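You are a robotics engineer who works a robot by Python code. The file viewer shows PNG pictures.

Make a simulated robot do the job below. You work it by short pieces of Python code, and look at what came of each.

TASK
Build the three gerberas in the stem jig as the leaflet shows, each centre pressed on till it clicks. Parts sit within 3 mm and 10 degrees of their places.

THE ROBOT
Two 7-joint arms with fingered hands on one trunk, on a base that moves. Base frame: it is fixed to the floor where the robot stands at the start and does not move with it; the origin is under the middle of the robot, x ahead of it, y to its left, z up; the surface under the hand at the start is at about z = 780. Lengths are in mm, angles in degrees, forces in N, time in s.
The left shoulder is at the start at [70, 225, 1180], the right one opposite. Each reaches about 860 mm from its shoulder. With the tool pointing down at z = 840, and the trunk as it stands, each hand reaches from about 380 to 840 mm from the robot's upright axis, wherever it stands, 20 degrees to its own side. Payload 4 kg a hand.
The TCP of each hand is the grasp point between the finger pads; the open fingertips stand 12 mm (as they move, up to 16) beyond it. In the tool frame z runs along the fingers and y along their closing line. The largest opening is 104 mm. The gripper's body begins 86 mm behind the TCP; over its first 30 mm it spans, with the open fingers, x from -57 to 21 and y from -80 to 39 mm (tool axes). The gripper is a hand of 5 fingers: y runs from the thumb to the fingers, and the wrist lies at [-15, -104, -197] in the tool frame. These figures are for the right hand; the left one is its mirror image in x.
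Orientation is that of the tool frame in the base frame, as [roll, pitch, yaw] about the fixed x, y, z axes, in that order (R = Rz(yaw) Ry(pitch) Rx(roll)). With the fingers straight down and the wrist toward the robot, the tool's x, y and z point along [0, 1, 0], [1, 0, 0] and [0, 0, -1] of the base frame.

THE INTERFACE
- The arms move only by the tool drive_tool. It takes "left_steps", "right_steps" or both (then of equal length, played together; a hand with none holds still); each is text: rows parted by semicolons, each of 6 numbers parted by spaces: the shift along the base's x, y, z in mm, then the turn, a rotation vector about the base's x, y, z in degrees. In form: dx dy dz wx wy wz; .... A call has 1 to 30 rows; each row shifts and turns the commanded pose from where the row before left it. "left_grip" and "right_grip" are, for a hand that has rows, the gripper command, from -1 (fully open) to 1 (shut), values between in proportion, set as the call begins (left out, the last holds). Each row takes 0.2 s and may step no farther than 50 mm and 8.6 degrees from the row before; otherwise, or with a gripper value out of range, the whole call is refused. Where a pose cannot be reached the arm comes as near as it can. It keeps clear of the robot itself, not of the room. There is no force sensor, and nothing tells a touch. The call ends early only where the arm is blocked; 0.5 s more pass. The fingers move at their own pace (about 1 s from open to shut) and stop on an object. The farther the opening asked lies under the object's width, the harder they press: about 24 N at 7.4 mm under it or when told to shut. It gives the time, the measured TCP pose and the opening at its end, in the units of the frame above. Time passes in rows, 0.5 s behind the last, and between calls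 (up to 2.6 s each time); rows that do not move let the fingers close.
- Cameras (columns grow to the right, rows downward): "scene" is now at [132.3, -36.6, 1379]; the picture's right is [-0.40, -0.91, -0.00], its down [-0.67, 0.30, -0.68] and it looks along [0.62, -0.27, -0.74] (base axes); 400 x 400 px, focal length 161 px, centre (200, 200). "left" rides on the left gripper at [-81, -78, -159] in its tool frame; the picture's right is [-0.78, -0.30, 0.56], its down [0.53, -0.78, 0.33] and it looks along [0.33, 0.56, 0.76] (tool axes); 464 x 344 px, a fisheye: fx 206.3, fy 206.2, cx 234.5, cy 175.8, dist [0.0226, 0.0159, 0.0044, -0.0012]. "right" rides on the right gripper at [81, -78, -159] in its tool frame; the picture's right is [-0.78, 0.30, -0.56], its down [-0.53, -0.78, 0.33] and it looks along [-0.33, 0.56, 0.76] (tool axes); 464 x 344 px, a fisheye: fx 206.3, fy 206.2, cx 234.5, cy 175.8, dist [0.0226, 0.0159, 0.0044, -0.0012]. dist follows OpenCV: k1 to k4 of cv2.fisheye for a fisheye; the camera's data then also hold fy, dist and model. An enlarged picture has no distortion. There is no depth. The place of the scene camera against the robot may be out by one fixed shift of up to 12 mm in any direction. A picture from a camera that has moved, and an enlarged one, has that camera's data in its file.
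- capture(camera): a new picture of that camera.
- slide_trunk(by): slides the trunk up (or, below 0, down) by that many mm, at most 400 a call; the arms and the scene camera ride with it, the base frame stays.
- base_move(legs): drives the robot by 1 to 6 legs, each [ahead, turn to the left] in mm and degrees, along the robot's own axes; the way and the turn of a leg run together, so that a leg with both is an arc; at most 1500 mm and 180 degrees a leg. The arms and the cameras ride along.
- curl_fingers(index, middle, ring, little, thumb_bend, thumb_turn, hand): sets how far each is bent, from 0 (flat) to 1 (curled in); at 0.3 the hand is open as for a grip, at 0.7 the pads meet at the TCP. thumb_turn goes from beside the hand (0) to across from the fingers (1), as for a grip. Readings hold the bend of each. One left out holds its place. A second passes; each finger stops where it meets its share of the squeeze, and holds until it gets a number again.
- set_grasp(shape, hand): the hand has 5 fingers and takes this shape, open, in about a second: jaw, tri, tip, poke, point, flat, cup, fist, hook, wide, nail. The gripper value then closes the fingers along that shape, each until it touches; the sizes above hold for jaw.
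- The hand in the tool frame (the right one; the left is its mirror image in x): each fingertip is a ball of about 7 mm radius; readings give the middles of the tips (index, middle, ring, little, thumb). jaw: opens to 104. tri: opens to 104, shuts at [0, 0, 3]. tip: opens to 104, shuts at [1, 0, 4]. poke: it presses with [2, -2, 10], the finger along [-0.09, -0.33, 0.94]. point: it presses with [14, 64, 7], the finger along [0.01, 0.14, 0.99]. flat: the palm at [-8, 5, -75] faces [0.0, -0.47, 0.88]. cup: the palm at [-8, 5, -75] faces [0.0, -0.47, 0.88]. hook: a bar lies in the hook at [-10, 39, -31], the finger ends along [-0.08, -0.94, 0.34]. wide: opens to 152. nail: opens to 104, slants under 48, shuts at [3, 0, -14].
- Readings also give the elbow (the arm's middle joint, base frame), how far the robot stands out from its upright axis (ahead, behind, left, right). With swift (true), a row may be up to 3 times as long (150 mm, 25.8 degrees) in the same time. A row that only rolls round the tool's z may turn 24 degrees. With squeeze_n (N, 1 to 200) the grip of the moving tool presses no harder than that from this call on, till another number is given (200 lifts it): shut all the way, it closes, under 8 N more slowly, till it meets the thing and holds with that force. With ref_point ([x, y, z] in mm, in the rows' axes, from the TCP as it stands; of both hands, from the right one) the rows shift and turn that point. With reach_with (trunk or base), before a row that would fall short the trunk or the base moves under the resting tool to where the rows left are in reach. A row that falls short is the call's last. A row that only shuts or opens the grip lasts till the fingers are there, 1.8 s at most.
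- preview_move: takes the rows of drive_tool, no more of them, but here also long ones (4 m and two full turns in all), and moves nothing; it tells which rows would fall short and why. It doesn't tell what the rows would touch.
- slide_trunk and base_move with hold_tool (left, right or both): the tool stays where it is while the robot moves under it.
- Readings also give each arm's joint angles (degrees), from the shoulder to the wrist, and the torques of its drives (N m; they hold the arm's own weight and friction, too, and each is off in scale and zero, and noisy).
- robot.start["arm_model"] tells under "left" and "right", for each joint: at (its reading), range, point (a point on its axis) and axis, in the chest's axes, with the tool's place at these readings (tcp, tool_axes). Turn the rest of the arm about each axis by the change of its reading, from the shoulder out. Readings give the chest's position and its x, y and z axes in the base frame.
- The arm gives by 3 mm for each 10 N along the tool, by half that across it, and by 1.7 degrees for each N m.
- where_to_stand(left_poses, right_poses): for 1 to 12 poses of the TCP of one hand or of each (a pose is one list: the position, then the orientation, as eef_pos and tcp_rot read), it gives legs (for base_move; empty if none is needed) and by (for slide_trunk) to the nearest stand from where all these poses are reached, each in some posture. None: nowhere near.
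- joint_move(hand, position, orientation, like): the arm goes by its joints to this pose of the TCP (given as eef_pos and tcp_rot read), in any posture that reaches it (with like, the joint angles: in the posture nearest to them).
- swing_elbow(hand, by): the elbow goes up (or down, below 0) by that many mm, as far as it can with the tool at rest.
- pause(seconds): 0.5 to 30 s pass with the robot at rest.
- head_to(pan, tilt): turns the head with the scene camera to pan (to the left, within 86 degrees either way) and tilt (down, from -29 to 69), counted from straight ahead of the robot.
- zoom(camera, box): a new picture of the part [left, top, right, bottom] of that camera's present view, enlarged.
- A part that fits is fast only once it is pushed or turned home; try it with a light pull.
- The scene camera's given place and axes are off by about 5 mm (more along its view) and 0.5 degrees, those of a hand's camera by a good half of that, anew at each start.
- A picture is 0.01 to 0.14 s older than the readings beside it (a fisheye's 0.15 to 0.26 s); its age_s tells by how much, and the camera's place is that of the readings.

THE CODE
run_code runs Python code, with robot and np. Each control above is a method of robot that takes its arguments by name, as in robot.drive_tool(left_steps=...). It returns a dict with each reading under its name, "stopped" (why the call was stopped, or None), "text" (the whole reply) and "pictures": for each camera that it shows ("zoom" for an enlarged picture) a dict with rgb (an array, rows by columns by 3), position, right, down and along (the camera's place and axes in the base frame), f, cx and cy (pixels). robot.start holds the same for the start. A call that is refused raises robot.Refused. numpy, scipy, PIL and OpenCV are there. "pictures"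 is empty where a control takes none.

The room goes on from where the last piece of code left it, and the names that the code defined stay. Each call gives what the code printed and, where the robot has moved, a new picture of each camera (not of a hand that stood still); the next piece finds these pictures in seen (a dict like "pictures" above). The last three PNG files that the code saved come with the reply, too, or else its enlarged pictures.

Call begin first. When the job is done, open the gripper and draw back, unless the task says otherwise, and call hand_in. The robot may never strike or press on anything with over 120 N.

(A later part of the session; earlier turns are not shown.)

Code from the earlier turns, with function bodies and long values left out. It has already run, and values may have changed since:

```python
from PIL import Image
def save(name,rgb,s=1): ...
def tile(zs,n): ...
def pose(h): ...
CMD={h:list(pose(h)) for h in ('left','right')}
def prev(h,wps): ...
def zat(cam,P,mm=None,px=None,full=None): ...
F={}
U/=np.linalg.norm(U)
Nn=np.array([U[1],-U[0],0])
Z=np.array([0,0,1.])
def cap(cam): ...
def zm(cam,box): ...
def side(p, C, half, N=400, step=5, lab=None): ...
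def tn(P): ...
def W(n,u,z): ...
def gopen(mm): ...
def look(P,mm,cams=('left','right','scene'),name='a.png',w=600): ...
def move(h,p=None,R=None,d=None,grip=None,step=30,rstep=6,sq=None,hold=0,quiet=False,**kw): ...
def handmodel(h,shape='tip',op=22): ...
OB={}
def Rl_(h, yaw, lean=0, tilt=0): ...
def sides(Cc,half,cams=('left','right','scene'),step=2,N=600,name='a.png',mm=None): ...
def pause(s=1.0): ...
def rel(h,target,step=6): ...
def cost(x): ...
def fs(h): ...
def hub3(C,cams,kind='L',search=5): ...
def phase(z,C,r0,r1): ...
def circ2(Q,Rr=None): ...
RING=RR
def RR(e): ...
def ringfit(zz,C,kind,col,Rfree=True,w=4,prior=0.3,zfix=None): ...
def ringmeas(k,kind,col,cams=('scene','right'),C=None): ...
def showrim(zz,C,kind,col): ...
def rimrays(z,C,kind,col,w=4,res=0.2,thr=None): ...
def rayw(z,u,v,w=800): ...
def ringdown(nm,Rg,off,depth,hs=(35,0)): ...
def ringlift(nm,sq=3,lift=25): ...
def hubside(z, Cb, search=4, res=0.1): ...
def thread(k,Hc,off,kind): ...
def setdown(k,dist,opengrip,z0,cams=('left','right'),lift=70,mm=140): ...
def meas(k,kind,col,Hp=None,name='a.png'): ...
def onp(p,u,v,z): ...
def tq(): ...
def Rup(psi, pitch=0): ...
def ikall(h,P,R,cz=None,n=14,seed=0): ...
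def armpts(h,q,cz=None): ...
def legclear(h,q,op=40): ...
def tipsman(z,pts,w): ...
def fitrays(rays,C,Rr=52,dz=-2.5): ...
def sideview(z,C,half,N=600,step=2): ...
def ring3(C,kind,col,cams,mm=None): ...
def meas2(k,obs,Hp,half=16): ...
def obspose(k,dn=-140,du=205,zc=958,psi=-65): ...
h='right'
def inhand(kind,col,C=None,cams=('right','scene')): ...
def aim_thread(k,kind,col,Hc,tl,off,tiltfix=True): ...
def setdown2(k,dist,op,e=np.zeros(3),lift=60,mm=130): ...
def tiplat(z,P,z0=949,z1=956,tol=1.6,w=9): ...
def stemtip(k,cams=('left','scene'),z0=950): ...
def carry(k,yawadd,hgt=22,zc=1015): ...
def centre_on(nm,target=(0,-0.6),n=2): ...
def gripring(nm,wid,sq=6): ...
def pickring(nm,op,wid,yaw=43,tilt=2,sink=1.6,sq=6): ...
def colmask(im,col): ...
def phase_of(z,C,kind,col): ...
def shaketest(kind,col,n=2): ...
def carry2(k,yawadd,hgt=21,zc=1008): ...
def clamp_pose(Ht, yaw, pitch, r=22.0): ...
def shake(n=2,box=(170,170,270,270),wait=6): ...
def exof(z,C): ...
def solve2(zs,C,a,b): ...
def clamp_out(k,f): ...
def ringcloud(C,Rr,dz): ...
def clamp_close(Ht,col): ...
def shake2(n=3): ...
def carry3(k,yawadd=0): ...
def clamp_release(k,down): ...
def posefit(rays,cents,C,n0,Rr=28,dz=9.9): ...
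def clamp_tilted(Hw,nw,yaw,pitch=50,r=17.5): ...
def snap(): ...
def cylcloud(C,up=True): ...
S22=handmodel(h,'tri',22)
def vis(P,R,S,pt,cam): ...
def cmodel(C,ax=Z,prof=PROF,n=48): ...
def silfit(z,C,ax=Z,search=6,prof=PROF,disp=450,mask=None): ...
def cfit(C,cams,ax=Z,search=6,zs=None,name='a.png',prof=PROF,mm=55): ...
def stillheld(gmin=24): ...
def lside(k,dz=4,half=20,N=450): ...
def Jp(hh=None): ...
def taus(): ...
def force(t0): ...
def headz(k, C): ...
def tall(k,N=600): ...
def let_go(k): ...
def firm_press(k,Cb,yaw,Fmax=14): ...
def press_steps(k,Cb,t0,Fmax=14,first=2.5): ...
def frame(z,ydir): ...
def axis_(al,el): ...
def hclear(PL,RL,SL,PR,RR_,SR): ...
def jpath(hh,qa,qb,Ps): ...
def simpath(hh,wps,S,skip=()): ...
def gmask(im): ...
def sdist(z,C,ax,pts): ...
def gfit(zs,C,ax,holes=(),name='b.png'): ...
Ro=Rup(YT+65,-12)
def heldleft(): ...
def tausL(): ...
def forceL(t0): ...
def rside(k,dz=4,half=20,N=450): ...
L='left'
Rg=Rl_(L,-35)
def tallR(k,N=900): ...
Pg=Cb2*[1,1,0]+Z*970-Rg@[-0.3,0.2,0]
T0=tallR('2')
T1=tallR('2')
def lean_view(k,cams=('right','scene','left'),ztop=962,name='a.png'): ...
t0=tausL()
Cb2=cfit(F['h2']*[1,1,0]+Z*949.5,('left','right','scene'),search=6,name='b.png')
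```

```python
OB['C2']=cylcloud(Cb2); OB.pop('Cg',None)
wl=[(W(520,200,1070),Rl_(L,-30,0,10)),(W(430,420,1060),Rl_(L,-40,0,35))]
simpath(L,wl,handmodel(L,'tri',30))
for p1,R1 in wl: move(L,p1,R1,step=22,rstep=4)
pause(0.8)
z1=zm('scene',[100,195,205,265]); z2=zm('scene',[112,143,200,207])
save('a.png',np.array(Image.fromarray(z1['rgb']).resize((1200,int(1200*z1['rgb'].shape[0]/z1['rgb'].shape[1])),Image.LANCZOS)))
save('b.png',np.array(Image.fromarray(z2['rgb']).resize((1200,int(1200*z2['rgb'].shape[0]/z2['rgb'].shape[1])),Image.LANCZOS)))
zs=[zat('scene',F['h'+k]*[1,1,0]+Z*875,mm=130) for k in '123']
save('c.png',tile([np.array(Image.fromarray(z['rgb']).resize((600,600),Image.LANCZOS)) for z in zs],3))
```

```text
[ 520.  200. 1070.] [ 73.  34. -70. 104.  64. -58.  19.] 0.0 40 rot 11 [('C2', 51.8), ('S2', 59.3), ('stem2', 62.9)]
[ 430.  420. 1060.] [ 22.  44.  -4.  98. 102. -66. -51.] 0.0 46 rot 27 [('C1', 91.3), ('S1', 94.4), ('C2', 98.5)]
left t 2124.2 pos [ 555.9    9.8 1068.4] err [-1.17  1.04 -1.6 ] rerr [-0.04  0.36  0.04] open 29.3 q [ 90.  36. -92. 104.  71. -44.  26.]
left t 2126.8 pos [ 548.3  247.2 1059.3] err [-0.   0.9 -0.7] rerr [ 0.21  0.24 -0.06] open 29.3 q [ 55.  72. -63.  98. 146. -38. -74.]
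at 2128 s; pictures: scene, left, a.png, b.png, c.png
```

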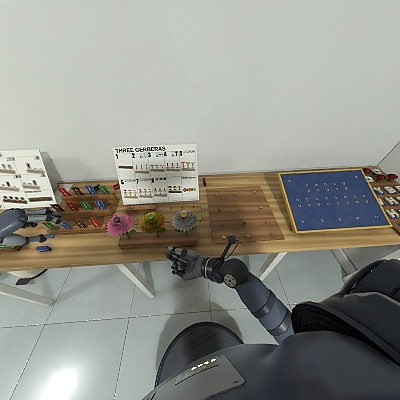

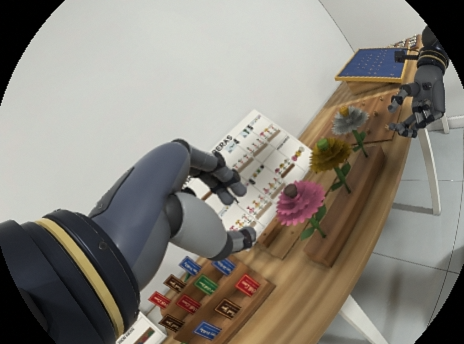

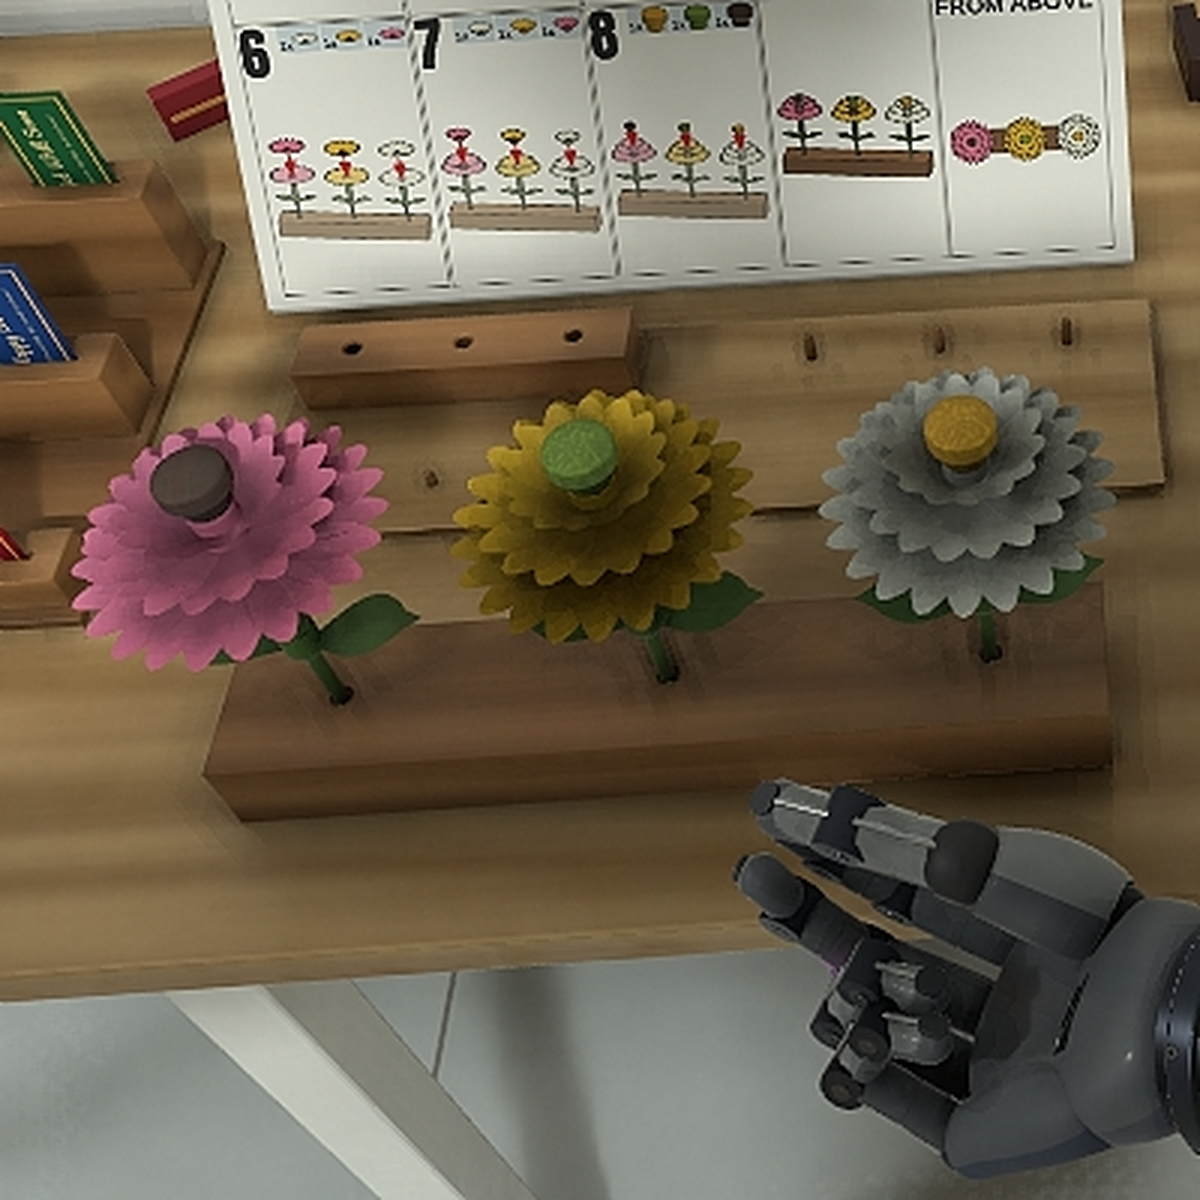

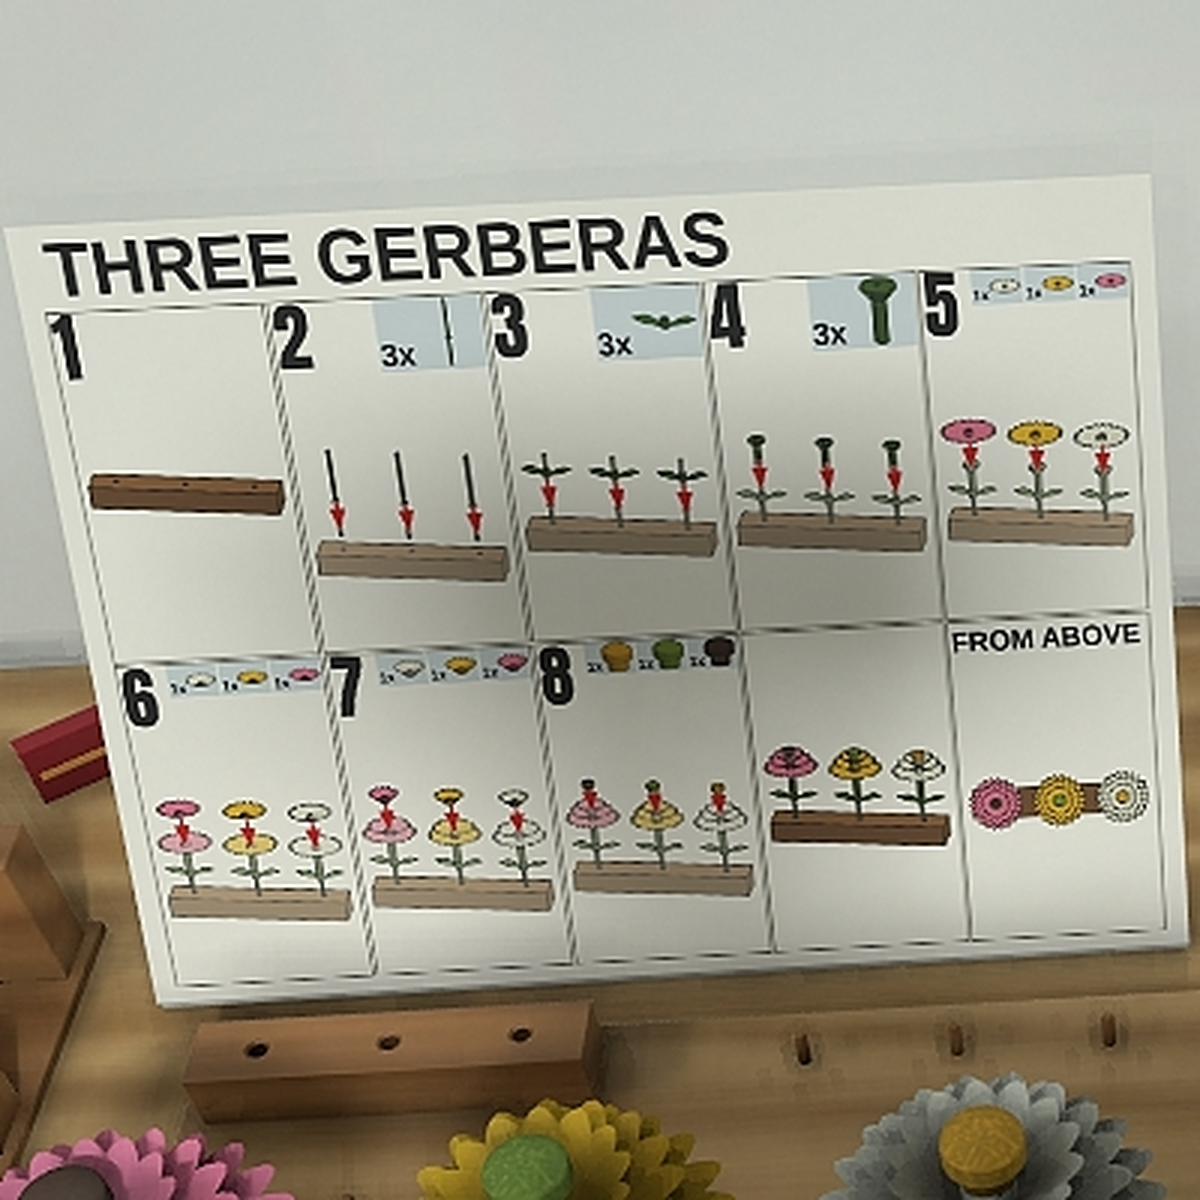

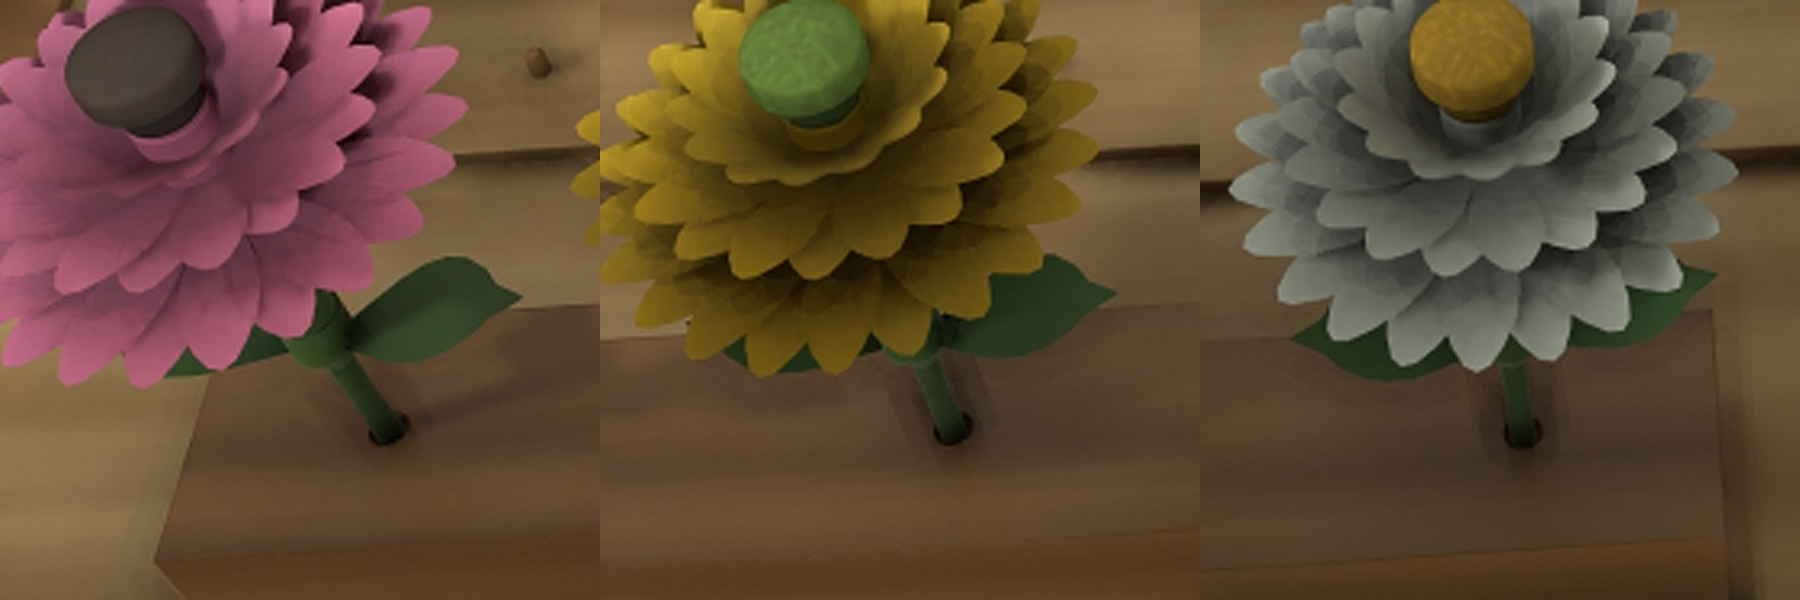

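```python
ZS=zs
ZL=[zat('left',F['h'+k]*[1,1,0]+Z*872,mm=125) for k in '123']; ZR=[zat('right',F['h'+k]*[1,1,0]+Z*872,mm=125) for k in '123']
save('a.png',tile([np.array(Image.fromarray(z['rgb']).resize((600,600),Image.LANCZOS)) for z in ZL+ZR],3))
print('jig line',np.degrees(np.arctan2((F['h1']-F['h3'])@Nn,(F['h1']-F['h3'])@U)))
for zt in (874,877,880):
    out=[]
    for k,z,p in (('1',ZS[0],(522,297)),('2',ZS[1],(517,293)),('3',ZS[2],(518,274)),('3',ZS[2],(90,340))):
        o,d=rayw(z,*p,600); X=o+d*(zt-o[2])/d[2]; v=tn(X-F['h'+k])[:2]; out.append((k,np.round(v,1),round(float(np.degrees(np.arctan(v[0]/v[1]))),1)))
    print(zt,out)
```

```text
jig line 3.71093752367684e-16
874 [('1', array([ -2.1, -47.5]), 2.5), ('2', array([ -1. , -46.8]), 1.3), ('3', array([  3.8, -47.5]), -4.6), ('3', array([-6.1, 45.4]), -7.6)]
877 [('1', array([ -4. , -48.8]), 4.7), ('2', array([ -3. , -47.4]), 3.6), ('3', array([  1.8, -47.4]), -2.2), ('3', array([-8. , 44.9]), -10.1)]
880 [('1', array([ -6. , -50.1]), 6.8), ('2', array([ -5. , -48.1]), 5.9), ('3', array([ -0.1, -47.4]), 0.2), ('3', array([-10. ,  44.4]), -12.6)]
at 2128 s; pictures: a.png
```

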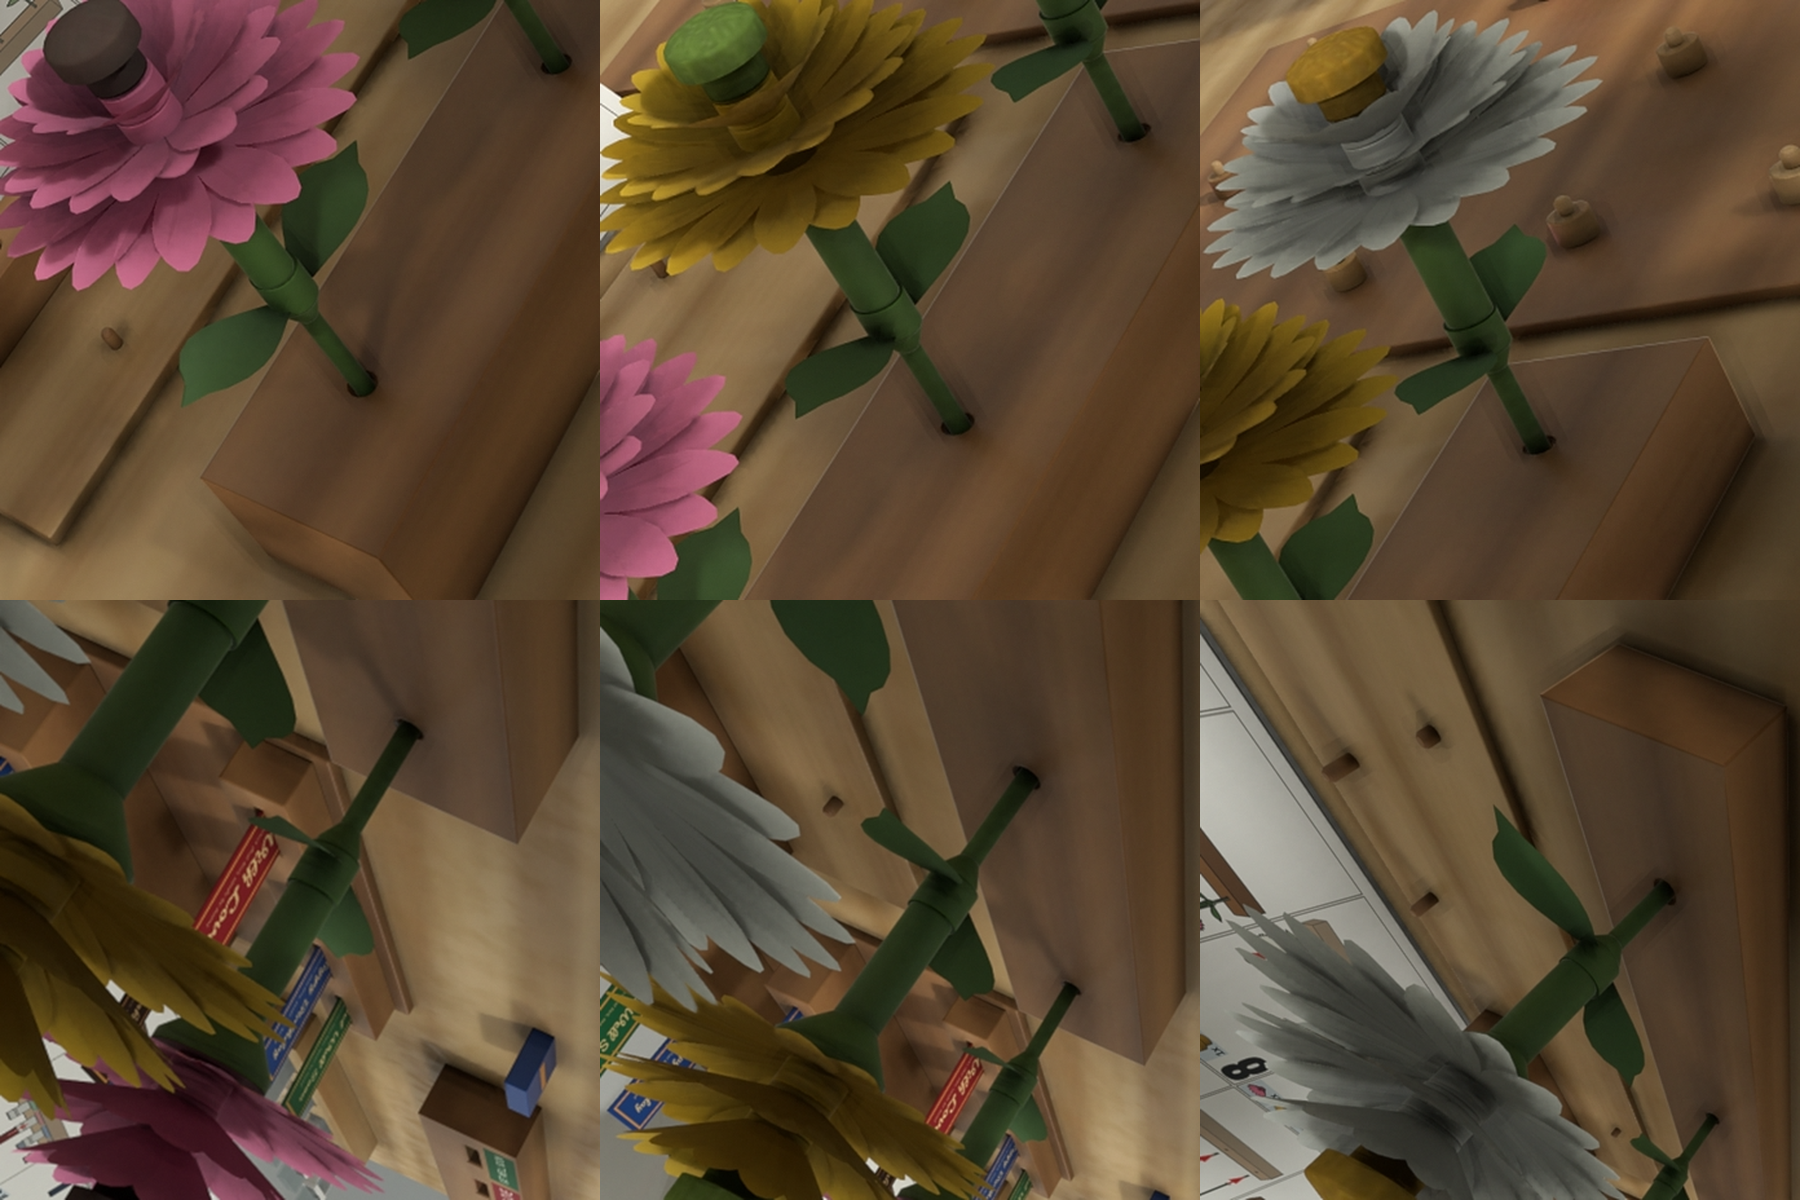

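```python
import inspect
r=robot.pause(seconds=0.5)
print(r['text'][:3000])
print(F['h1'],F['h2'],F['h3'])
print(Ro)
```

```text
t: 2128.1
left_eef_pos: [548.6, 246.8, 1059.2]
left_tcp_rot: [145.2, 0.2, 29.8]
left_opening: 29.3
left_shape: tri
left_bend: [0.59, 0.59, 0.95, 0.96, 0.59, 1.0]
left_fingertips: [[-8.7, 22.0, 4.5], [8.1, 22.7, 3.6], [24.6, -7.1, -54.6], [36.5, -8.2, -62.6], [0.4, -22.6, 2.5]]
left_joint angles: [55.1, 71.9, -63.2, 97.7, 145.6, -37.8, -74.3]
left_joint torques: [10.84, 4.35, 7.84, 0.53, 0.59, 0.41, -0.07]
left_elbow: [173.8, 535.2, 1193.6]
right_eef_pos: [405.1, -35.2, 946.4]
right_tcp_rot: [-78.1, 0.3, -45.7]
right_opening: 20.8
right_shape: tri
right_bend: [0.62, 0.62, 0.95, 0.96, 0.62, 1.0]
right_fingertips: [[9.2, 16.9, 4.4], [-8.9, 16.8, 4.2], [-25.0, -6.9, -54.4], [-35.7, -8.3, -61.9], [-0.5, -17.4, 3.7]]
right_joint angles: [-24.0, 10.8, -16.8, 130.6, 33.8, -46.1, 146.9]
right_joint torques: [0.98, -0.71, 0.06, 10.5, 0.31, 0.9, 0.02]
right_elbow: [-45.0, -282.2, 949.7]
trunk travel left (down, up): [-752.0, 188.0]
robot x, y, heading: [-0.6, 1.1, -0.2]
stands out: [594.0, 270.0, 602.0, 344.0]
chest position: [0.5, 0.8, 1255.2]
chest axes: [[1.0, 0.0, -0.0001], [0.0, 1.0, -0.0001], [0.0001, 0.0001, 1.0]]
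head pan, tilt: [-23.9, 47.4]
[598.15 107.26 819.8 ] [554.94 -10.47 819.8 ] [ 511.89 -128.    819.8 ]
[[ 0.71  0.15  0.69]
 [-0.71  0.15  0.69]
 [-0.   -0.98  0.21]]
at 2128 s; pictures: scene
```

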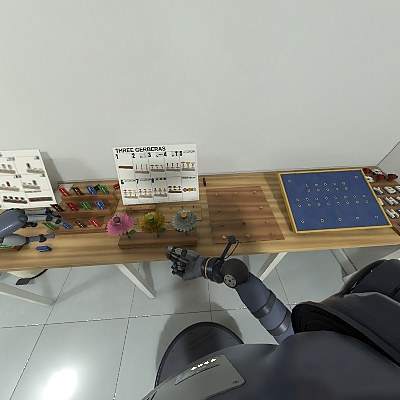

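```python
f=cap('scene')
z1=zat('scene',F['h2']+np.array([0,0,90]),mm=420)
print(z1['rgb'].shape)
save('a.png',np.array(Image.fromarray(z1['rgb']).resize((1100,1100),Image.LANCZOS)))
z2=zm('scene',[108,135,208,235])
save('b.png',np.array(Image.fromarray(z2['rgb']).resize((1100,1100),Image.LANCZOS)))
print(tn(F['h3']), tn(CMD[h][0]), Nn, U)
```

```text
(400, 400, 3)
[524.66  56.04 819.8 ] [393.8  106.09 948.76] [ 0.94 -0.34  0.  ] [0.34 0.94 0.  ]
at 2128 s; pictures: a.png, b.png
```

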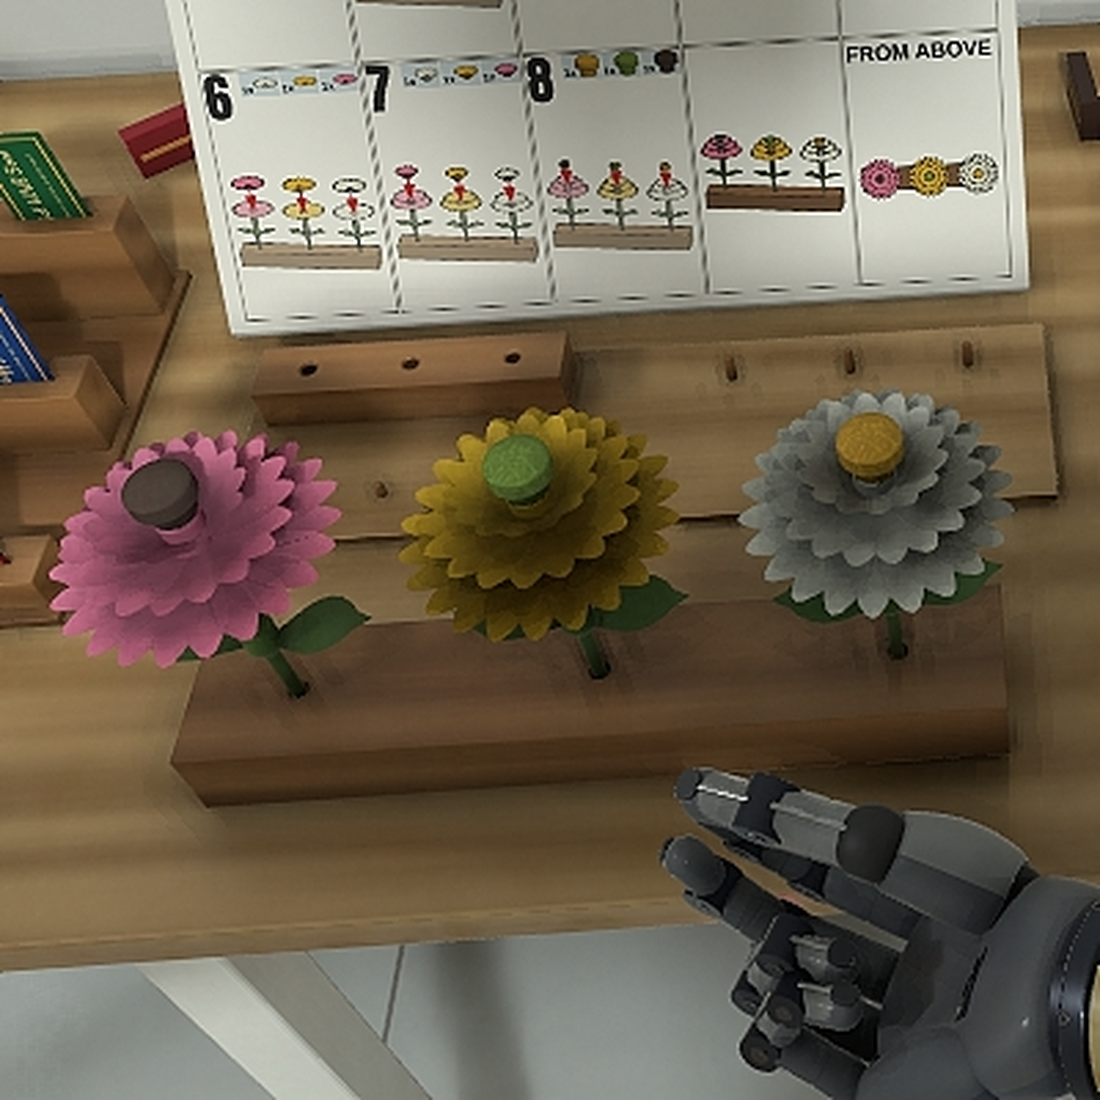

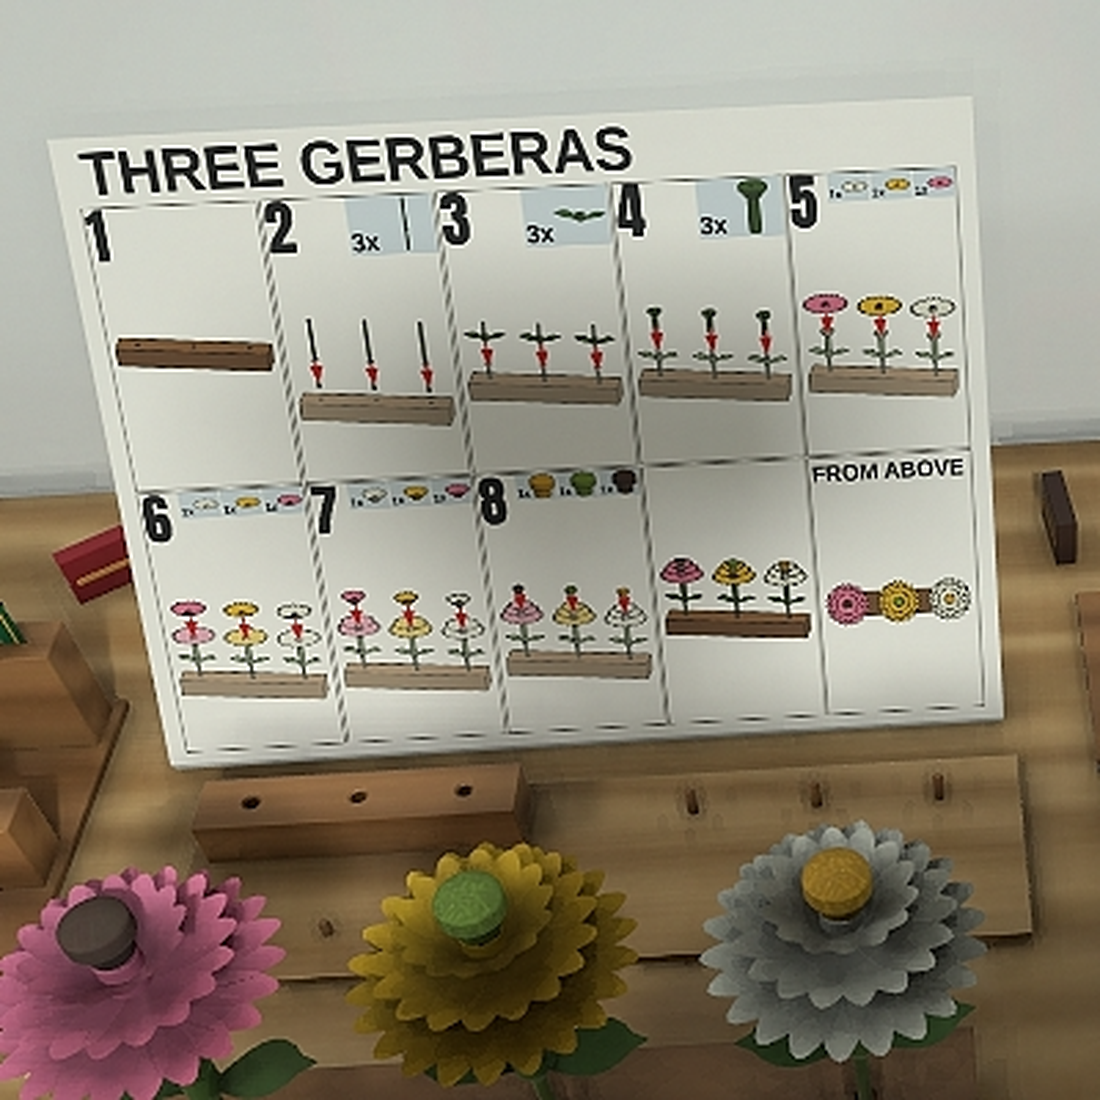

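```python
P3=F['h3']+np.array([0,0,52])
zs=look(P3,130,cams=('scene','left','right'),name='a.png',w=660)
for z in zs: print(z['rgb'].shape, np.round(z['position'],1), z['f'], z['cx'], z['cy'])
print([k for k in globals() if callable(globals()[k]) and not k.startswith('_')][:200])
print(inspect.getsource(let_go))
```

```text
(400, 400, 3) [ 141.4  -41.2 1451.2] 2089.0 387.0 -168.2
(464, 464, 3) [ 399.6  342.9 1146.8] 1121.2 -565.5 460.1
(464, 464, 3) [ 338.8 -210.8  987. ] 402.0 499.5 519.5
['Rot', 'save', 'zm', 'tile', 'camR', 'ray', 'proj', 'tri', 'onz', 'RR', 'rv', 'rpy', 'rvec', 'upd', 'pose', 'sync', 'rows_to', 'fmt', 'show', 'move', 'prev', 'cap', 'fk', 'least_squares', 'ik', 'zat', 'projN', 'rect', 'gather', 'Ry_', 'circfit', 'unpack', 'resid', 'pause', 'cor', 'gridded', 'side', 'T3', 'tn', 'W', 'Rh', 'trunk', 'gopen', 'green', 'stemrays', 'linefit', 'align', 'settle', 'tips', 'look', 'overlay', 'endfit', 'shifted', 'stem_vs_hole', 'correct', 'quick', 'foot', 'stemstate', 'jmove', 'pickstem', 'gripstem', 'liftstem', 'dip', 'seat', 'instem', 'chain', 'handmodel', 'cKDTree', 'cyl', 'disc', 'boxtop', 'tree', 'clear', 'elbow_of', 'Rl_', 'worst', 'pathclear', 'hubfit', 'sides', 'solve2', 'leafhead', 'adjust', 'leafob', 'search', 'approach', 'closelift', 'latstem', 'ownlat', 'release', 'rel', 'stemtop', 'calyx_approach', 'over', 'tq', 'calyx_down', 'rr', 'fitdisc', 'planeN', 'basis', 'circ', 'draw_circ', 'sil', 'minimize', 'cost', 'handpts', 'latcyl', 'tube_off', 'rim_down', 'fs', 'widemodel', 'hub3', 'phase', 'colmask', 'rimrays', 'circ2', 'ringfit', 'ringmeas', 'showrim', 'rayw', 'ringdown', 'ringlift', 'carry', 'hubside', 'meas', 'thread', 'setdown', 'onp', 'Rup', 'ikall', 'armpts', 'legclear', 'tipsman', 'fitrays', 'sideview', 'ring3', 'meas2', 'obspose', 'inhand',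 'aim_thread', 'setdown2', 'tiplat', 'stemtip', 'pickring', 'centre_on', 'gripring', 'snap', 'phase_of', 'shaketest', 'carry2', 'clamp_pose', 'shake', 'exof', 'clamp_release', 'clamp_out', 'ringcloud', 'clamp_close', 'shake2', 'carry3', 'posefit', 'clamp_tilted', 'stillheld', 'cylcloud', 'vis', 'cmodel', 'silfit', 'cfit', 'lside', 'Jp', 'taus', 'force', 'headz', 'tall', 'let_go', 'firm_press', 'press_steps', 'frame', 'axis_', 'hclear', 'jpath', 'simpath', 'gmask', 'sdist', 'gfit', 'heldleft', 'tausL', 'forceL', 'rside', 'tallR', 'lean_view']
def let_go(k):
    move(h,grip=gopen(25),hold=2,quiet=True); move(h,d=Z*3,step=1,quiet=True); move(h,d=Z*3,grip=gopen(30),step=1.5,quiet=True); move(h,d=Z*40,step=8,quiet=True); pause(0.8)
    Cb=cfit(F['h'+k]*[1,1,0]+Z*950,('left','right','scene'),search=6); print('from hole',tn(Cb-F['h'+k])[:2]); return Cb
at 2128 s; pictures: a.png
```

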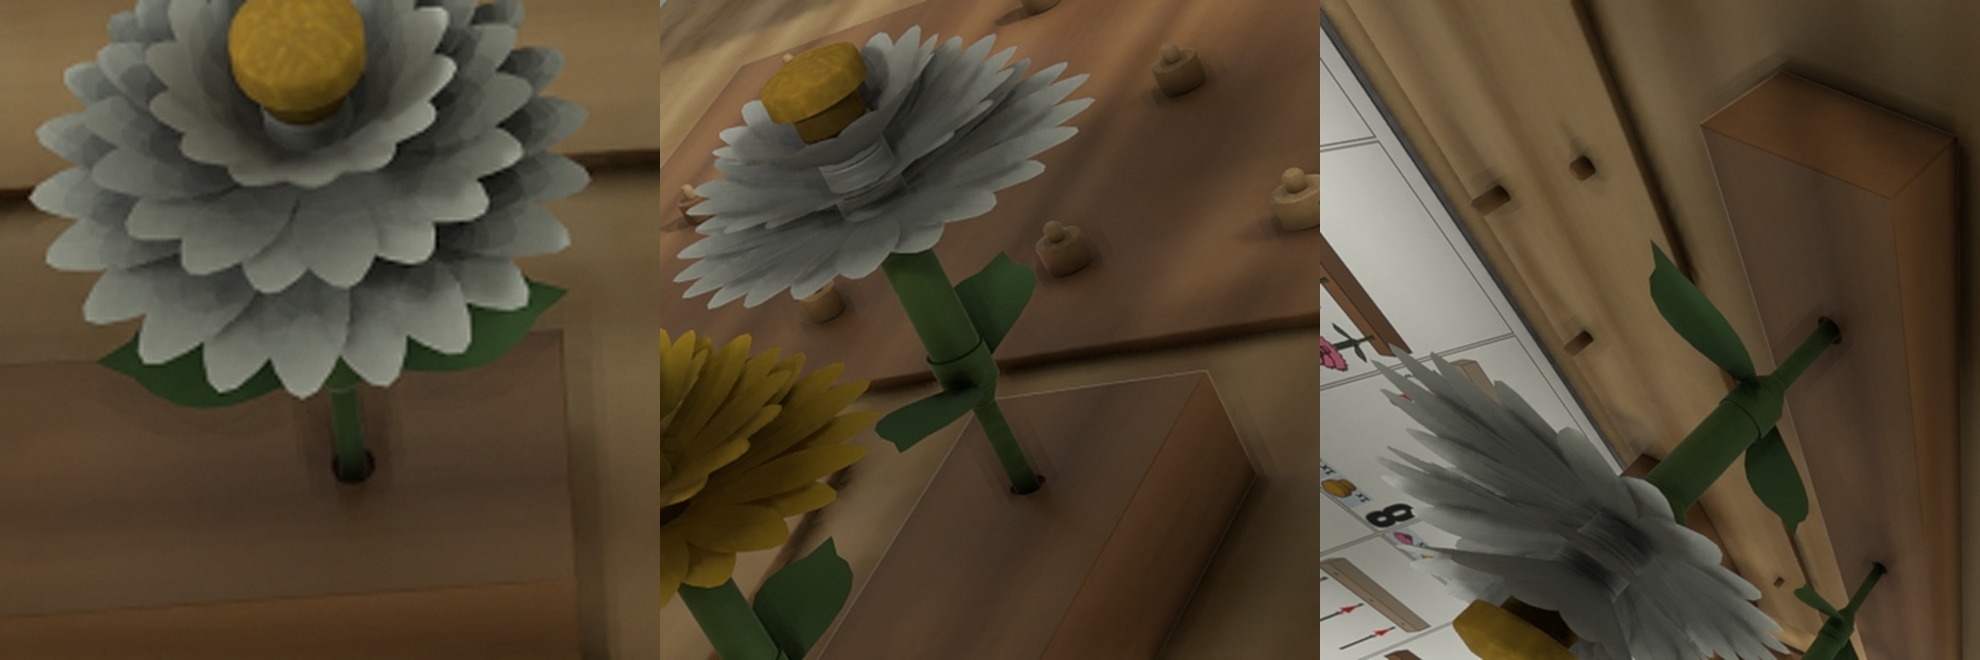

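```python
def rayz(z,uv,w=660):
    s=z['rgb'].shape[1]/w
    u,v=uv[0]*s,uv[1]*s
    d=np.array(z['along'])+np.array(z['right'])*(u-z['cx'])/z['f']+np.array(z['down'])*(v-z['cy'])/z['f']
    return np.array(z['position'],float), d/np.linalg.norm(d)
def trin(rays):
    A=np.zeros((3,3));b=np.zeros(3)
    for o,d in rays:
        M=np.eye(3)-np.outer(d,d);A+=M;b+=M@o
    P=np.linalg.solve(A,b)
    return P,[round(float(np.linalg.norm(np.cross(P-o,d))),2) for o,d in rays]
hole=[(353,466),(366,485),(508,331)]
tl=[(97,361),(216,430),(472,537)]
tr=[(567,291),(342,251),(332,240)]
offs=[]
for z,uv in zip(zs,hole):
    o,d=rayz(z,uv); v=F['h3']-o; offs.append(v-d*(v@d))
print(np.round(offs,1))
res=[]
for T in (tl,tr):
    rays=[(rayz(z,uv)[0]+of,rayz(z,uv)[1]) for z,uv,of in zip(zs,T,offs)]
    P,e=trin(rays); res.append(P); print(np.round(tn(P-F['h3']),1),e)
d=tn(res[0]-res[1]); print('heading',np.degrees(np.arctan2(d[0],d[1])),'tilt',np.degrees(np.arctan2(d[2],np.hypot(d[0],d[1]))))
dj=tn(F['h1']-F['h3']); print('jig',np.degrees(np.arctan2(dj[0],dj[1])))
```

```text
[[ 0.1  0.4 -0. ]
 [ 0.4  0.8 -1. ]
 [-1.3  2.5 -0.1]]
[-4.7 45.2 56.8] [2.05, 4.77, 2.9]
[  4.9 -46.6  51.7] [0.59, 0.18, 0.56]
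heading -5.944726243093345 tilt 3.169792213654087
jig 3.71093752367684e-16
at 2128 s; pictures: none, as the robot has not moved
```

```python
T=[(97,361),(240,451),(472,537)]
rays=[(rayz(z,uv)[0]+of,rayz(z,uv)[1]) for z,uv,of in zip(zs,T,offs)]
P,e=trin(rays); print(np.round(tn(P-F['h3']),1),e)
d=tn(P-res[1]); print('heading',np.degrees(np.arctan2(d[0],d[1])),'tilt',np.degrees(np.arctan2(d[2],np.hypot(d[0],d[1]))))
```

```text
[-5.1 46.2 53.3] [0.33, 0.3, 0.21]
heading -6.142200333666561 tilt 0.9997485800564244
at 2128 s; pictures: none, as the robot has not moved
```

```python
print(RING)
ims=[]
for k in '123':
    z=zat('scene',F['h'+k]*[1,1,0]+Z*935,mm=135)
    ims.append(np.array(Image.fromarray(z['rgb']).resize((660,660),Image.LANCZOS)))
    globals()['ZF'+k]=z
save('a.png',tile(ims,3))
```

```text
{'L': (52, -2.5, 22), 'M': (40.7, 6.2, 18), 'S': (28, 9.9, 14)}
at 2128 s; pictures: a.png
```

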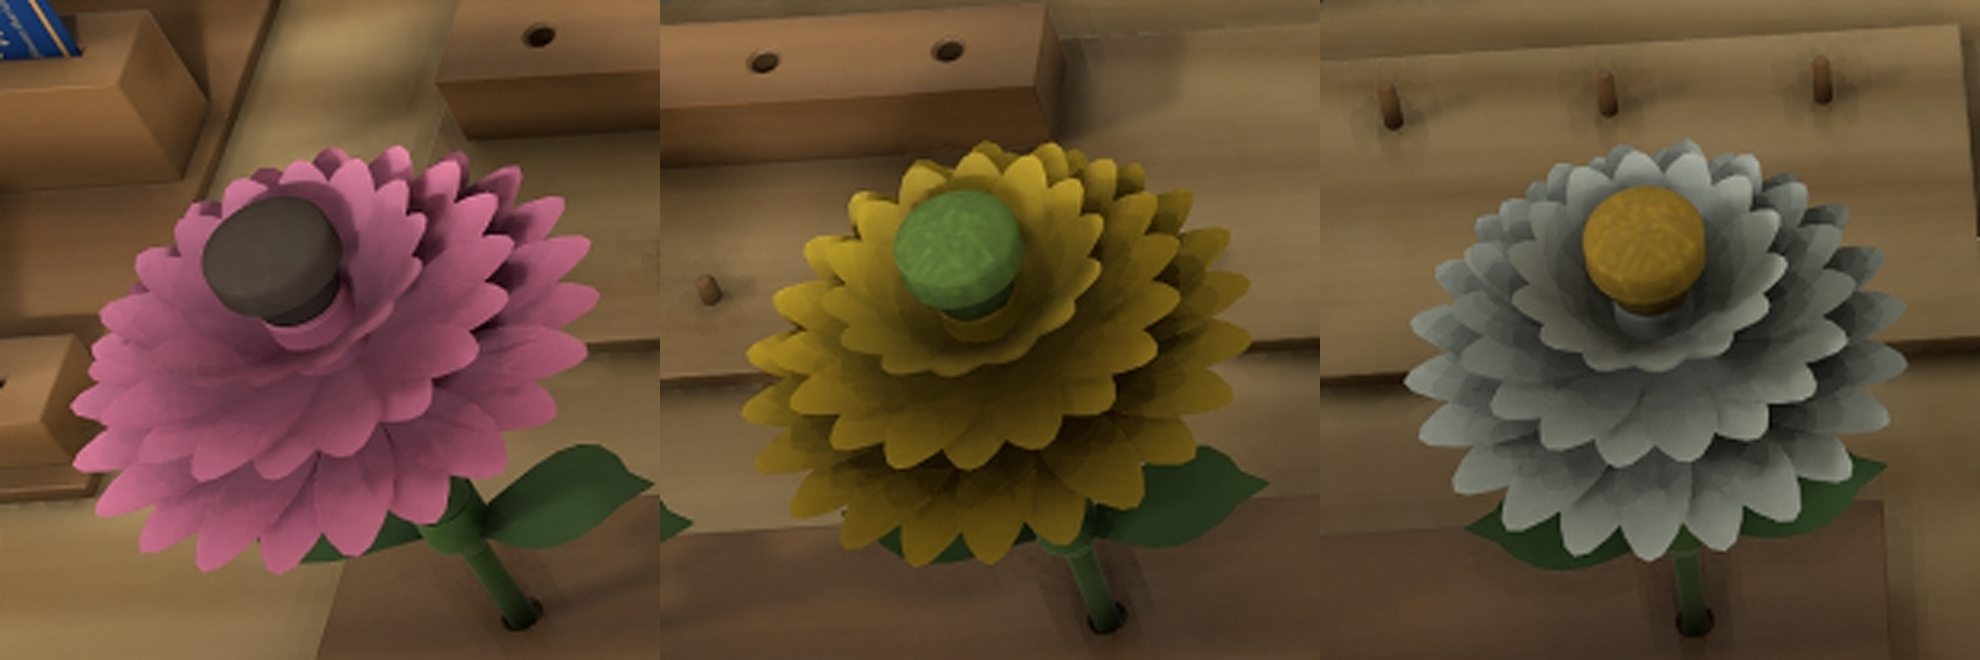

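```python
wps=[(W(370,40,950),Ro),(W(400,-60,950),Ro),(W(450,-140,950),Ro)]
simpath(h,wps,S22)
prev(h,wps)
print(CMD[h][1]-Ro)
```

```text
[370.  40. 950.] [-36.   9.  -3. 136.  51. -49. 130.] 0.0 8 rot 0 [('L3', 71.9), ('M3', 84.1), ('L2', 89.7)]
[400. -60. 950.] [-39.  13.  19. 133.  76. -58. 117.] 0.0 11 rot 0 [('L3', 82.3), ('M3', 94.2), ('table', 106.2)]
[ 450. -140.  950.] [-33.  17.  32. 122.  89. -68. 111.] 0.0 22 rot 0 [('L3', 105.0), ('table', 106.2), ('M3', 116.8)]
every row is in reach
right fingertips at the last pose, as now bent (base frame): [[385.0, -288.0, 932.0], [372.0, -275.0, 932.0], [316.0, -308.0, 943.0], [303.0, -305.0, 943.0], [373.0, -287.0, 966.0]]
[[0. 0. 0.]
 [0. 0. 0.]
 [0. 0. 0.]]
at 2128 s; pictures: scene
```

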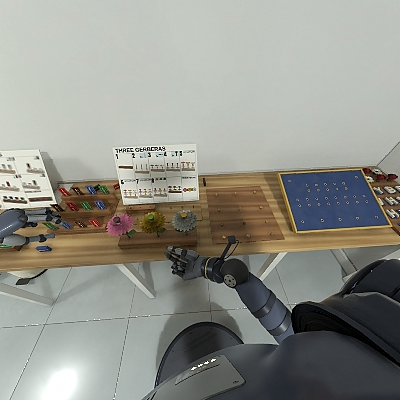

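```python
move(h,W(378,40,955),Ro,step=15,quiet=True)
move(h,W(405,-60,965),Ro,step=20,quiet=True)
move(h,W(430,-130,975),Ro,step=20,quiet=True)
move(h,grip=-1,hold=5)
wl=[(CMD[L][0]+W(-50,40,20),CMD[L][1])]
simpath(L,wl,S22); prev(L,wl)
```

```text
right t 2134.6 pos [ 357.9 -270.5  973.1] err [-1.06 -0.42 -1.9 ] rerr [ 0.14  0.28 -0.36] open 102.6 q [-53.  43.  24. 129. 105. -35. 111.]
[ 380.  460. 1080.] [ 15.  50.   6.  99. 109. -71. -53.] 0.0 44 rot 0 [('M1', 150.9), ('S1', 151.4), ('C1', 156.2)]
every row is in reach
left fingertips at the last pose, as now bent (base frame): [[518.0, 280.0, 1088.0], [532.0, 288.0, 1088.0], [519.0, 346.0, 1120.0], [526.0, 356.0, 1125.0], [507.0, 317.0, 1063.0]]
at 2135 s; pictures: scene, right
```

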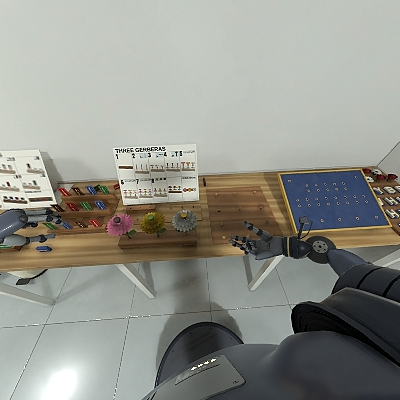

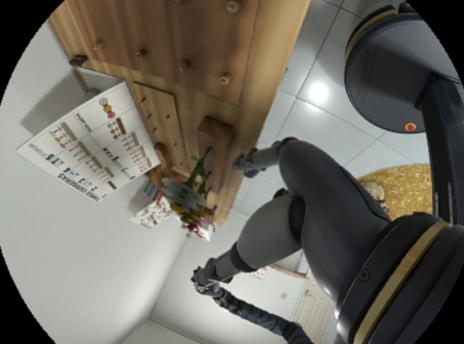

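```python
move(L,wl[0][0],step=15,quiet=True)
move(L,grip=-1,hold=5)
pause(3)
for k in '123':
    Cb=cfit(F['h'+k]*[1,1,0]+Z*950,('left','scene'),search=6,name='c.png'); print(k,'from hole',tn(Cb-F['h'+k]))
z1=zat('scene',F['h2']+np.array([0,0,90]),mm=420)
save('a.png',np.array(Image.fromarray(z1['rgb']).resize((1000,1000),Image.LANCZOS)))
z2=zat('left',F['h2']+np.array([0,0,80]),mm=330)
if z2: save('b.png',np.array(Image.fromarray(z2['rgb']).resize((1000,1000),Image.LANCZOS)))
```

```text
left t 2138.2 pos [ 515.8  301.4 1077.6] err [ 0.67  0.33 -2.4 ] rerr [ 0.07  0.27 -0.06] open 103.8 q [ 50.  81. -59.  99. 154. -44. -81.]
left score 0.46 on plane [-1.34  0.24] miss [-0.51 -0.27 -0.54]
scene score 0.40 on plane [-1.41  0.47] miss [-1.1   0.72 -0.41]
fit [-1.54  0.37  0.14] [0.01 0.01]
1 from hole [ -1.54   0.37 130.34]
left score 0.38 on plane [ 0.02 -0.47] miss [-0.18 -0.26  0.13]
scene score 0.38 on plane [-0.09 -0.47] miss [ 0.01 -0.42 -0.14]
fit [-0.04 -0.45 -0.  ] [0.04 0.04]
2 from hole [ -0.04  -0.45 130.2 ]
left score 0.42 on plane [ 0.41 -1.29] miss [-0.25 -0.37  0.42]
scene score 0.42 on plane [ 0.23 -1.51] miss [ 0.21 -1.51  0.02]
fit [ 0.45 -1.47 -0.13] [0.1 0.1]
3 from hole [  0.45  -1.47 130.07]
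at 2141 s; pictures: scene, left, c.png, a.png, b.png
```

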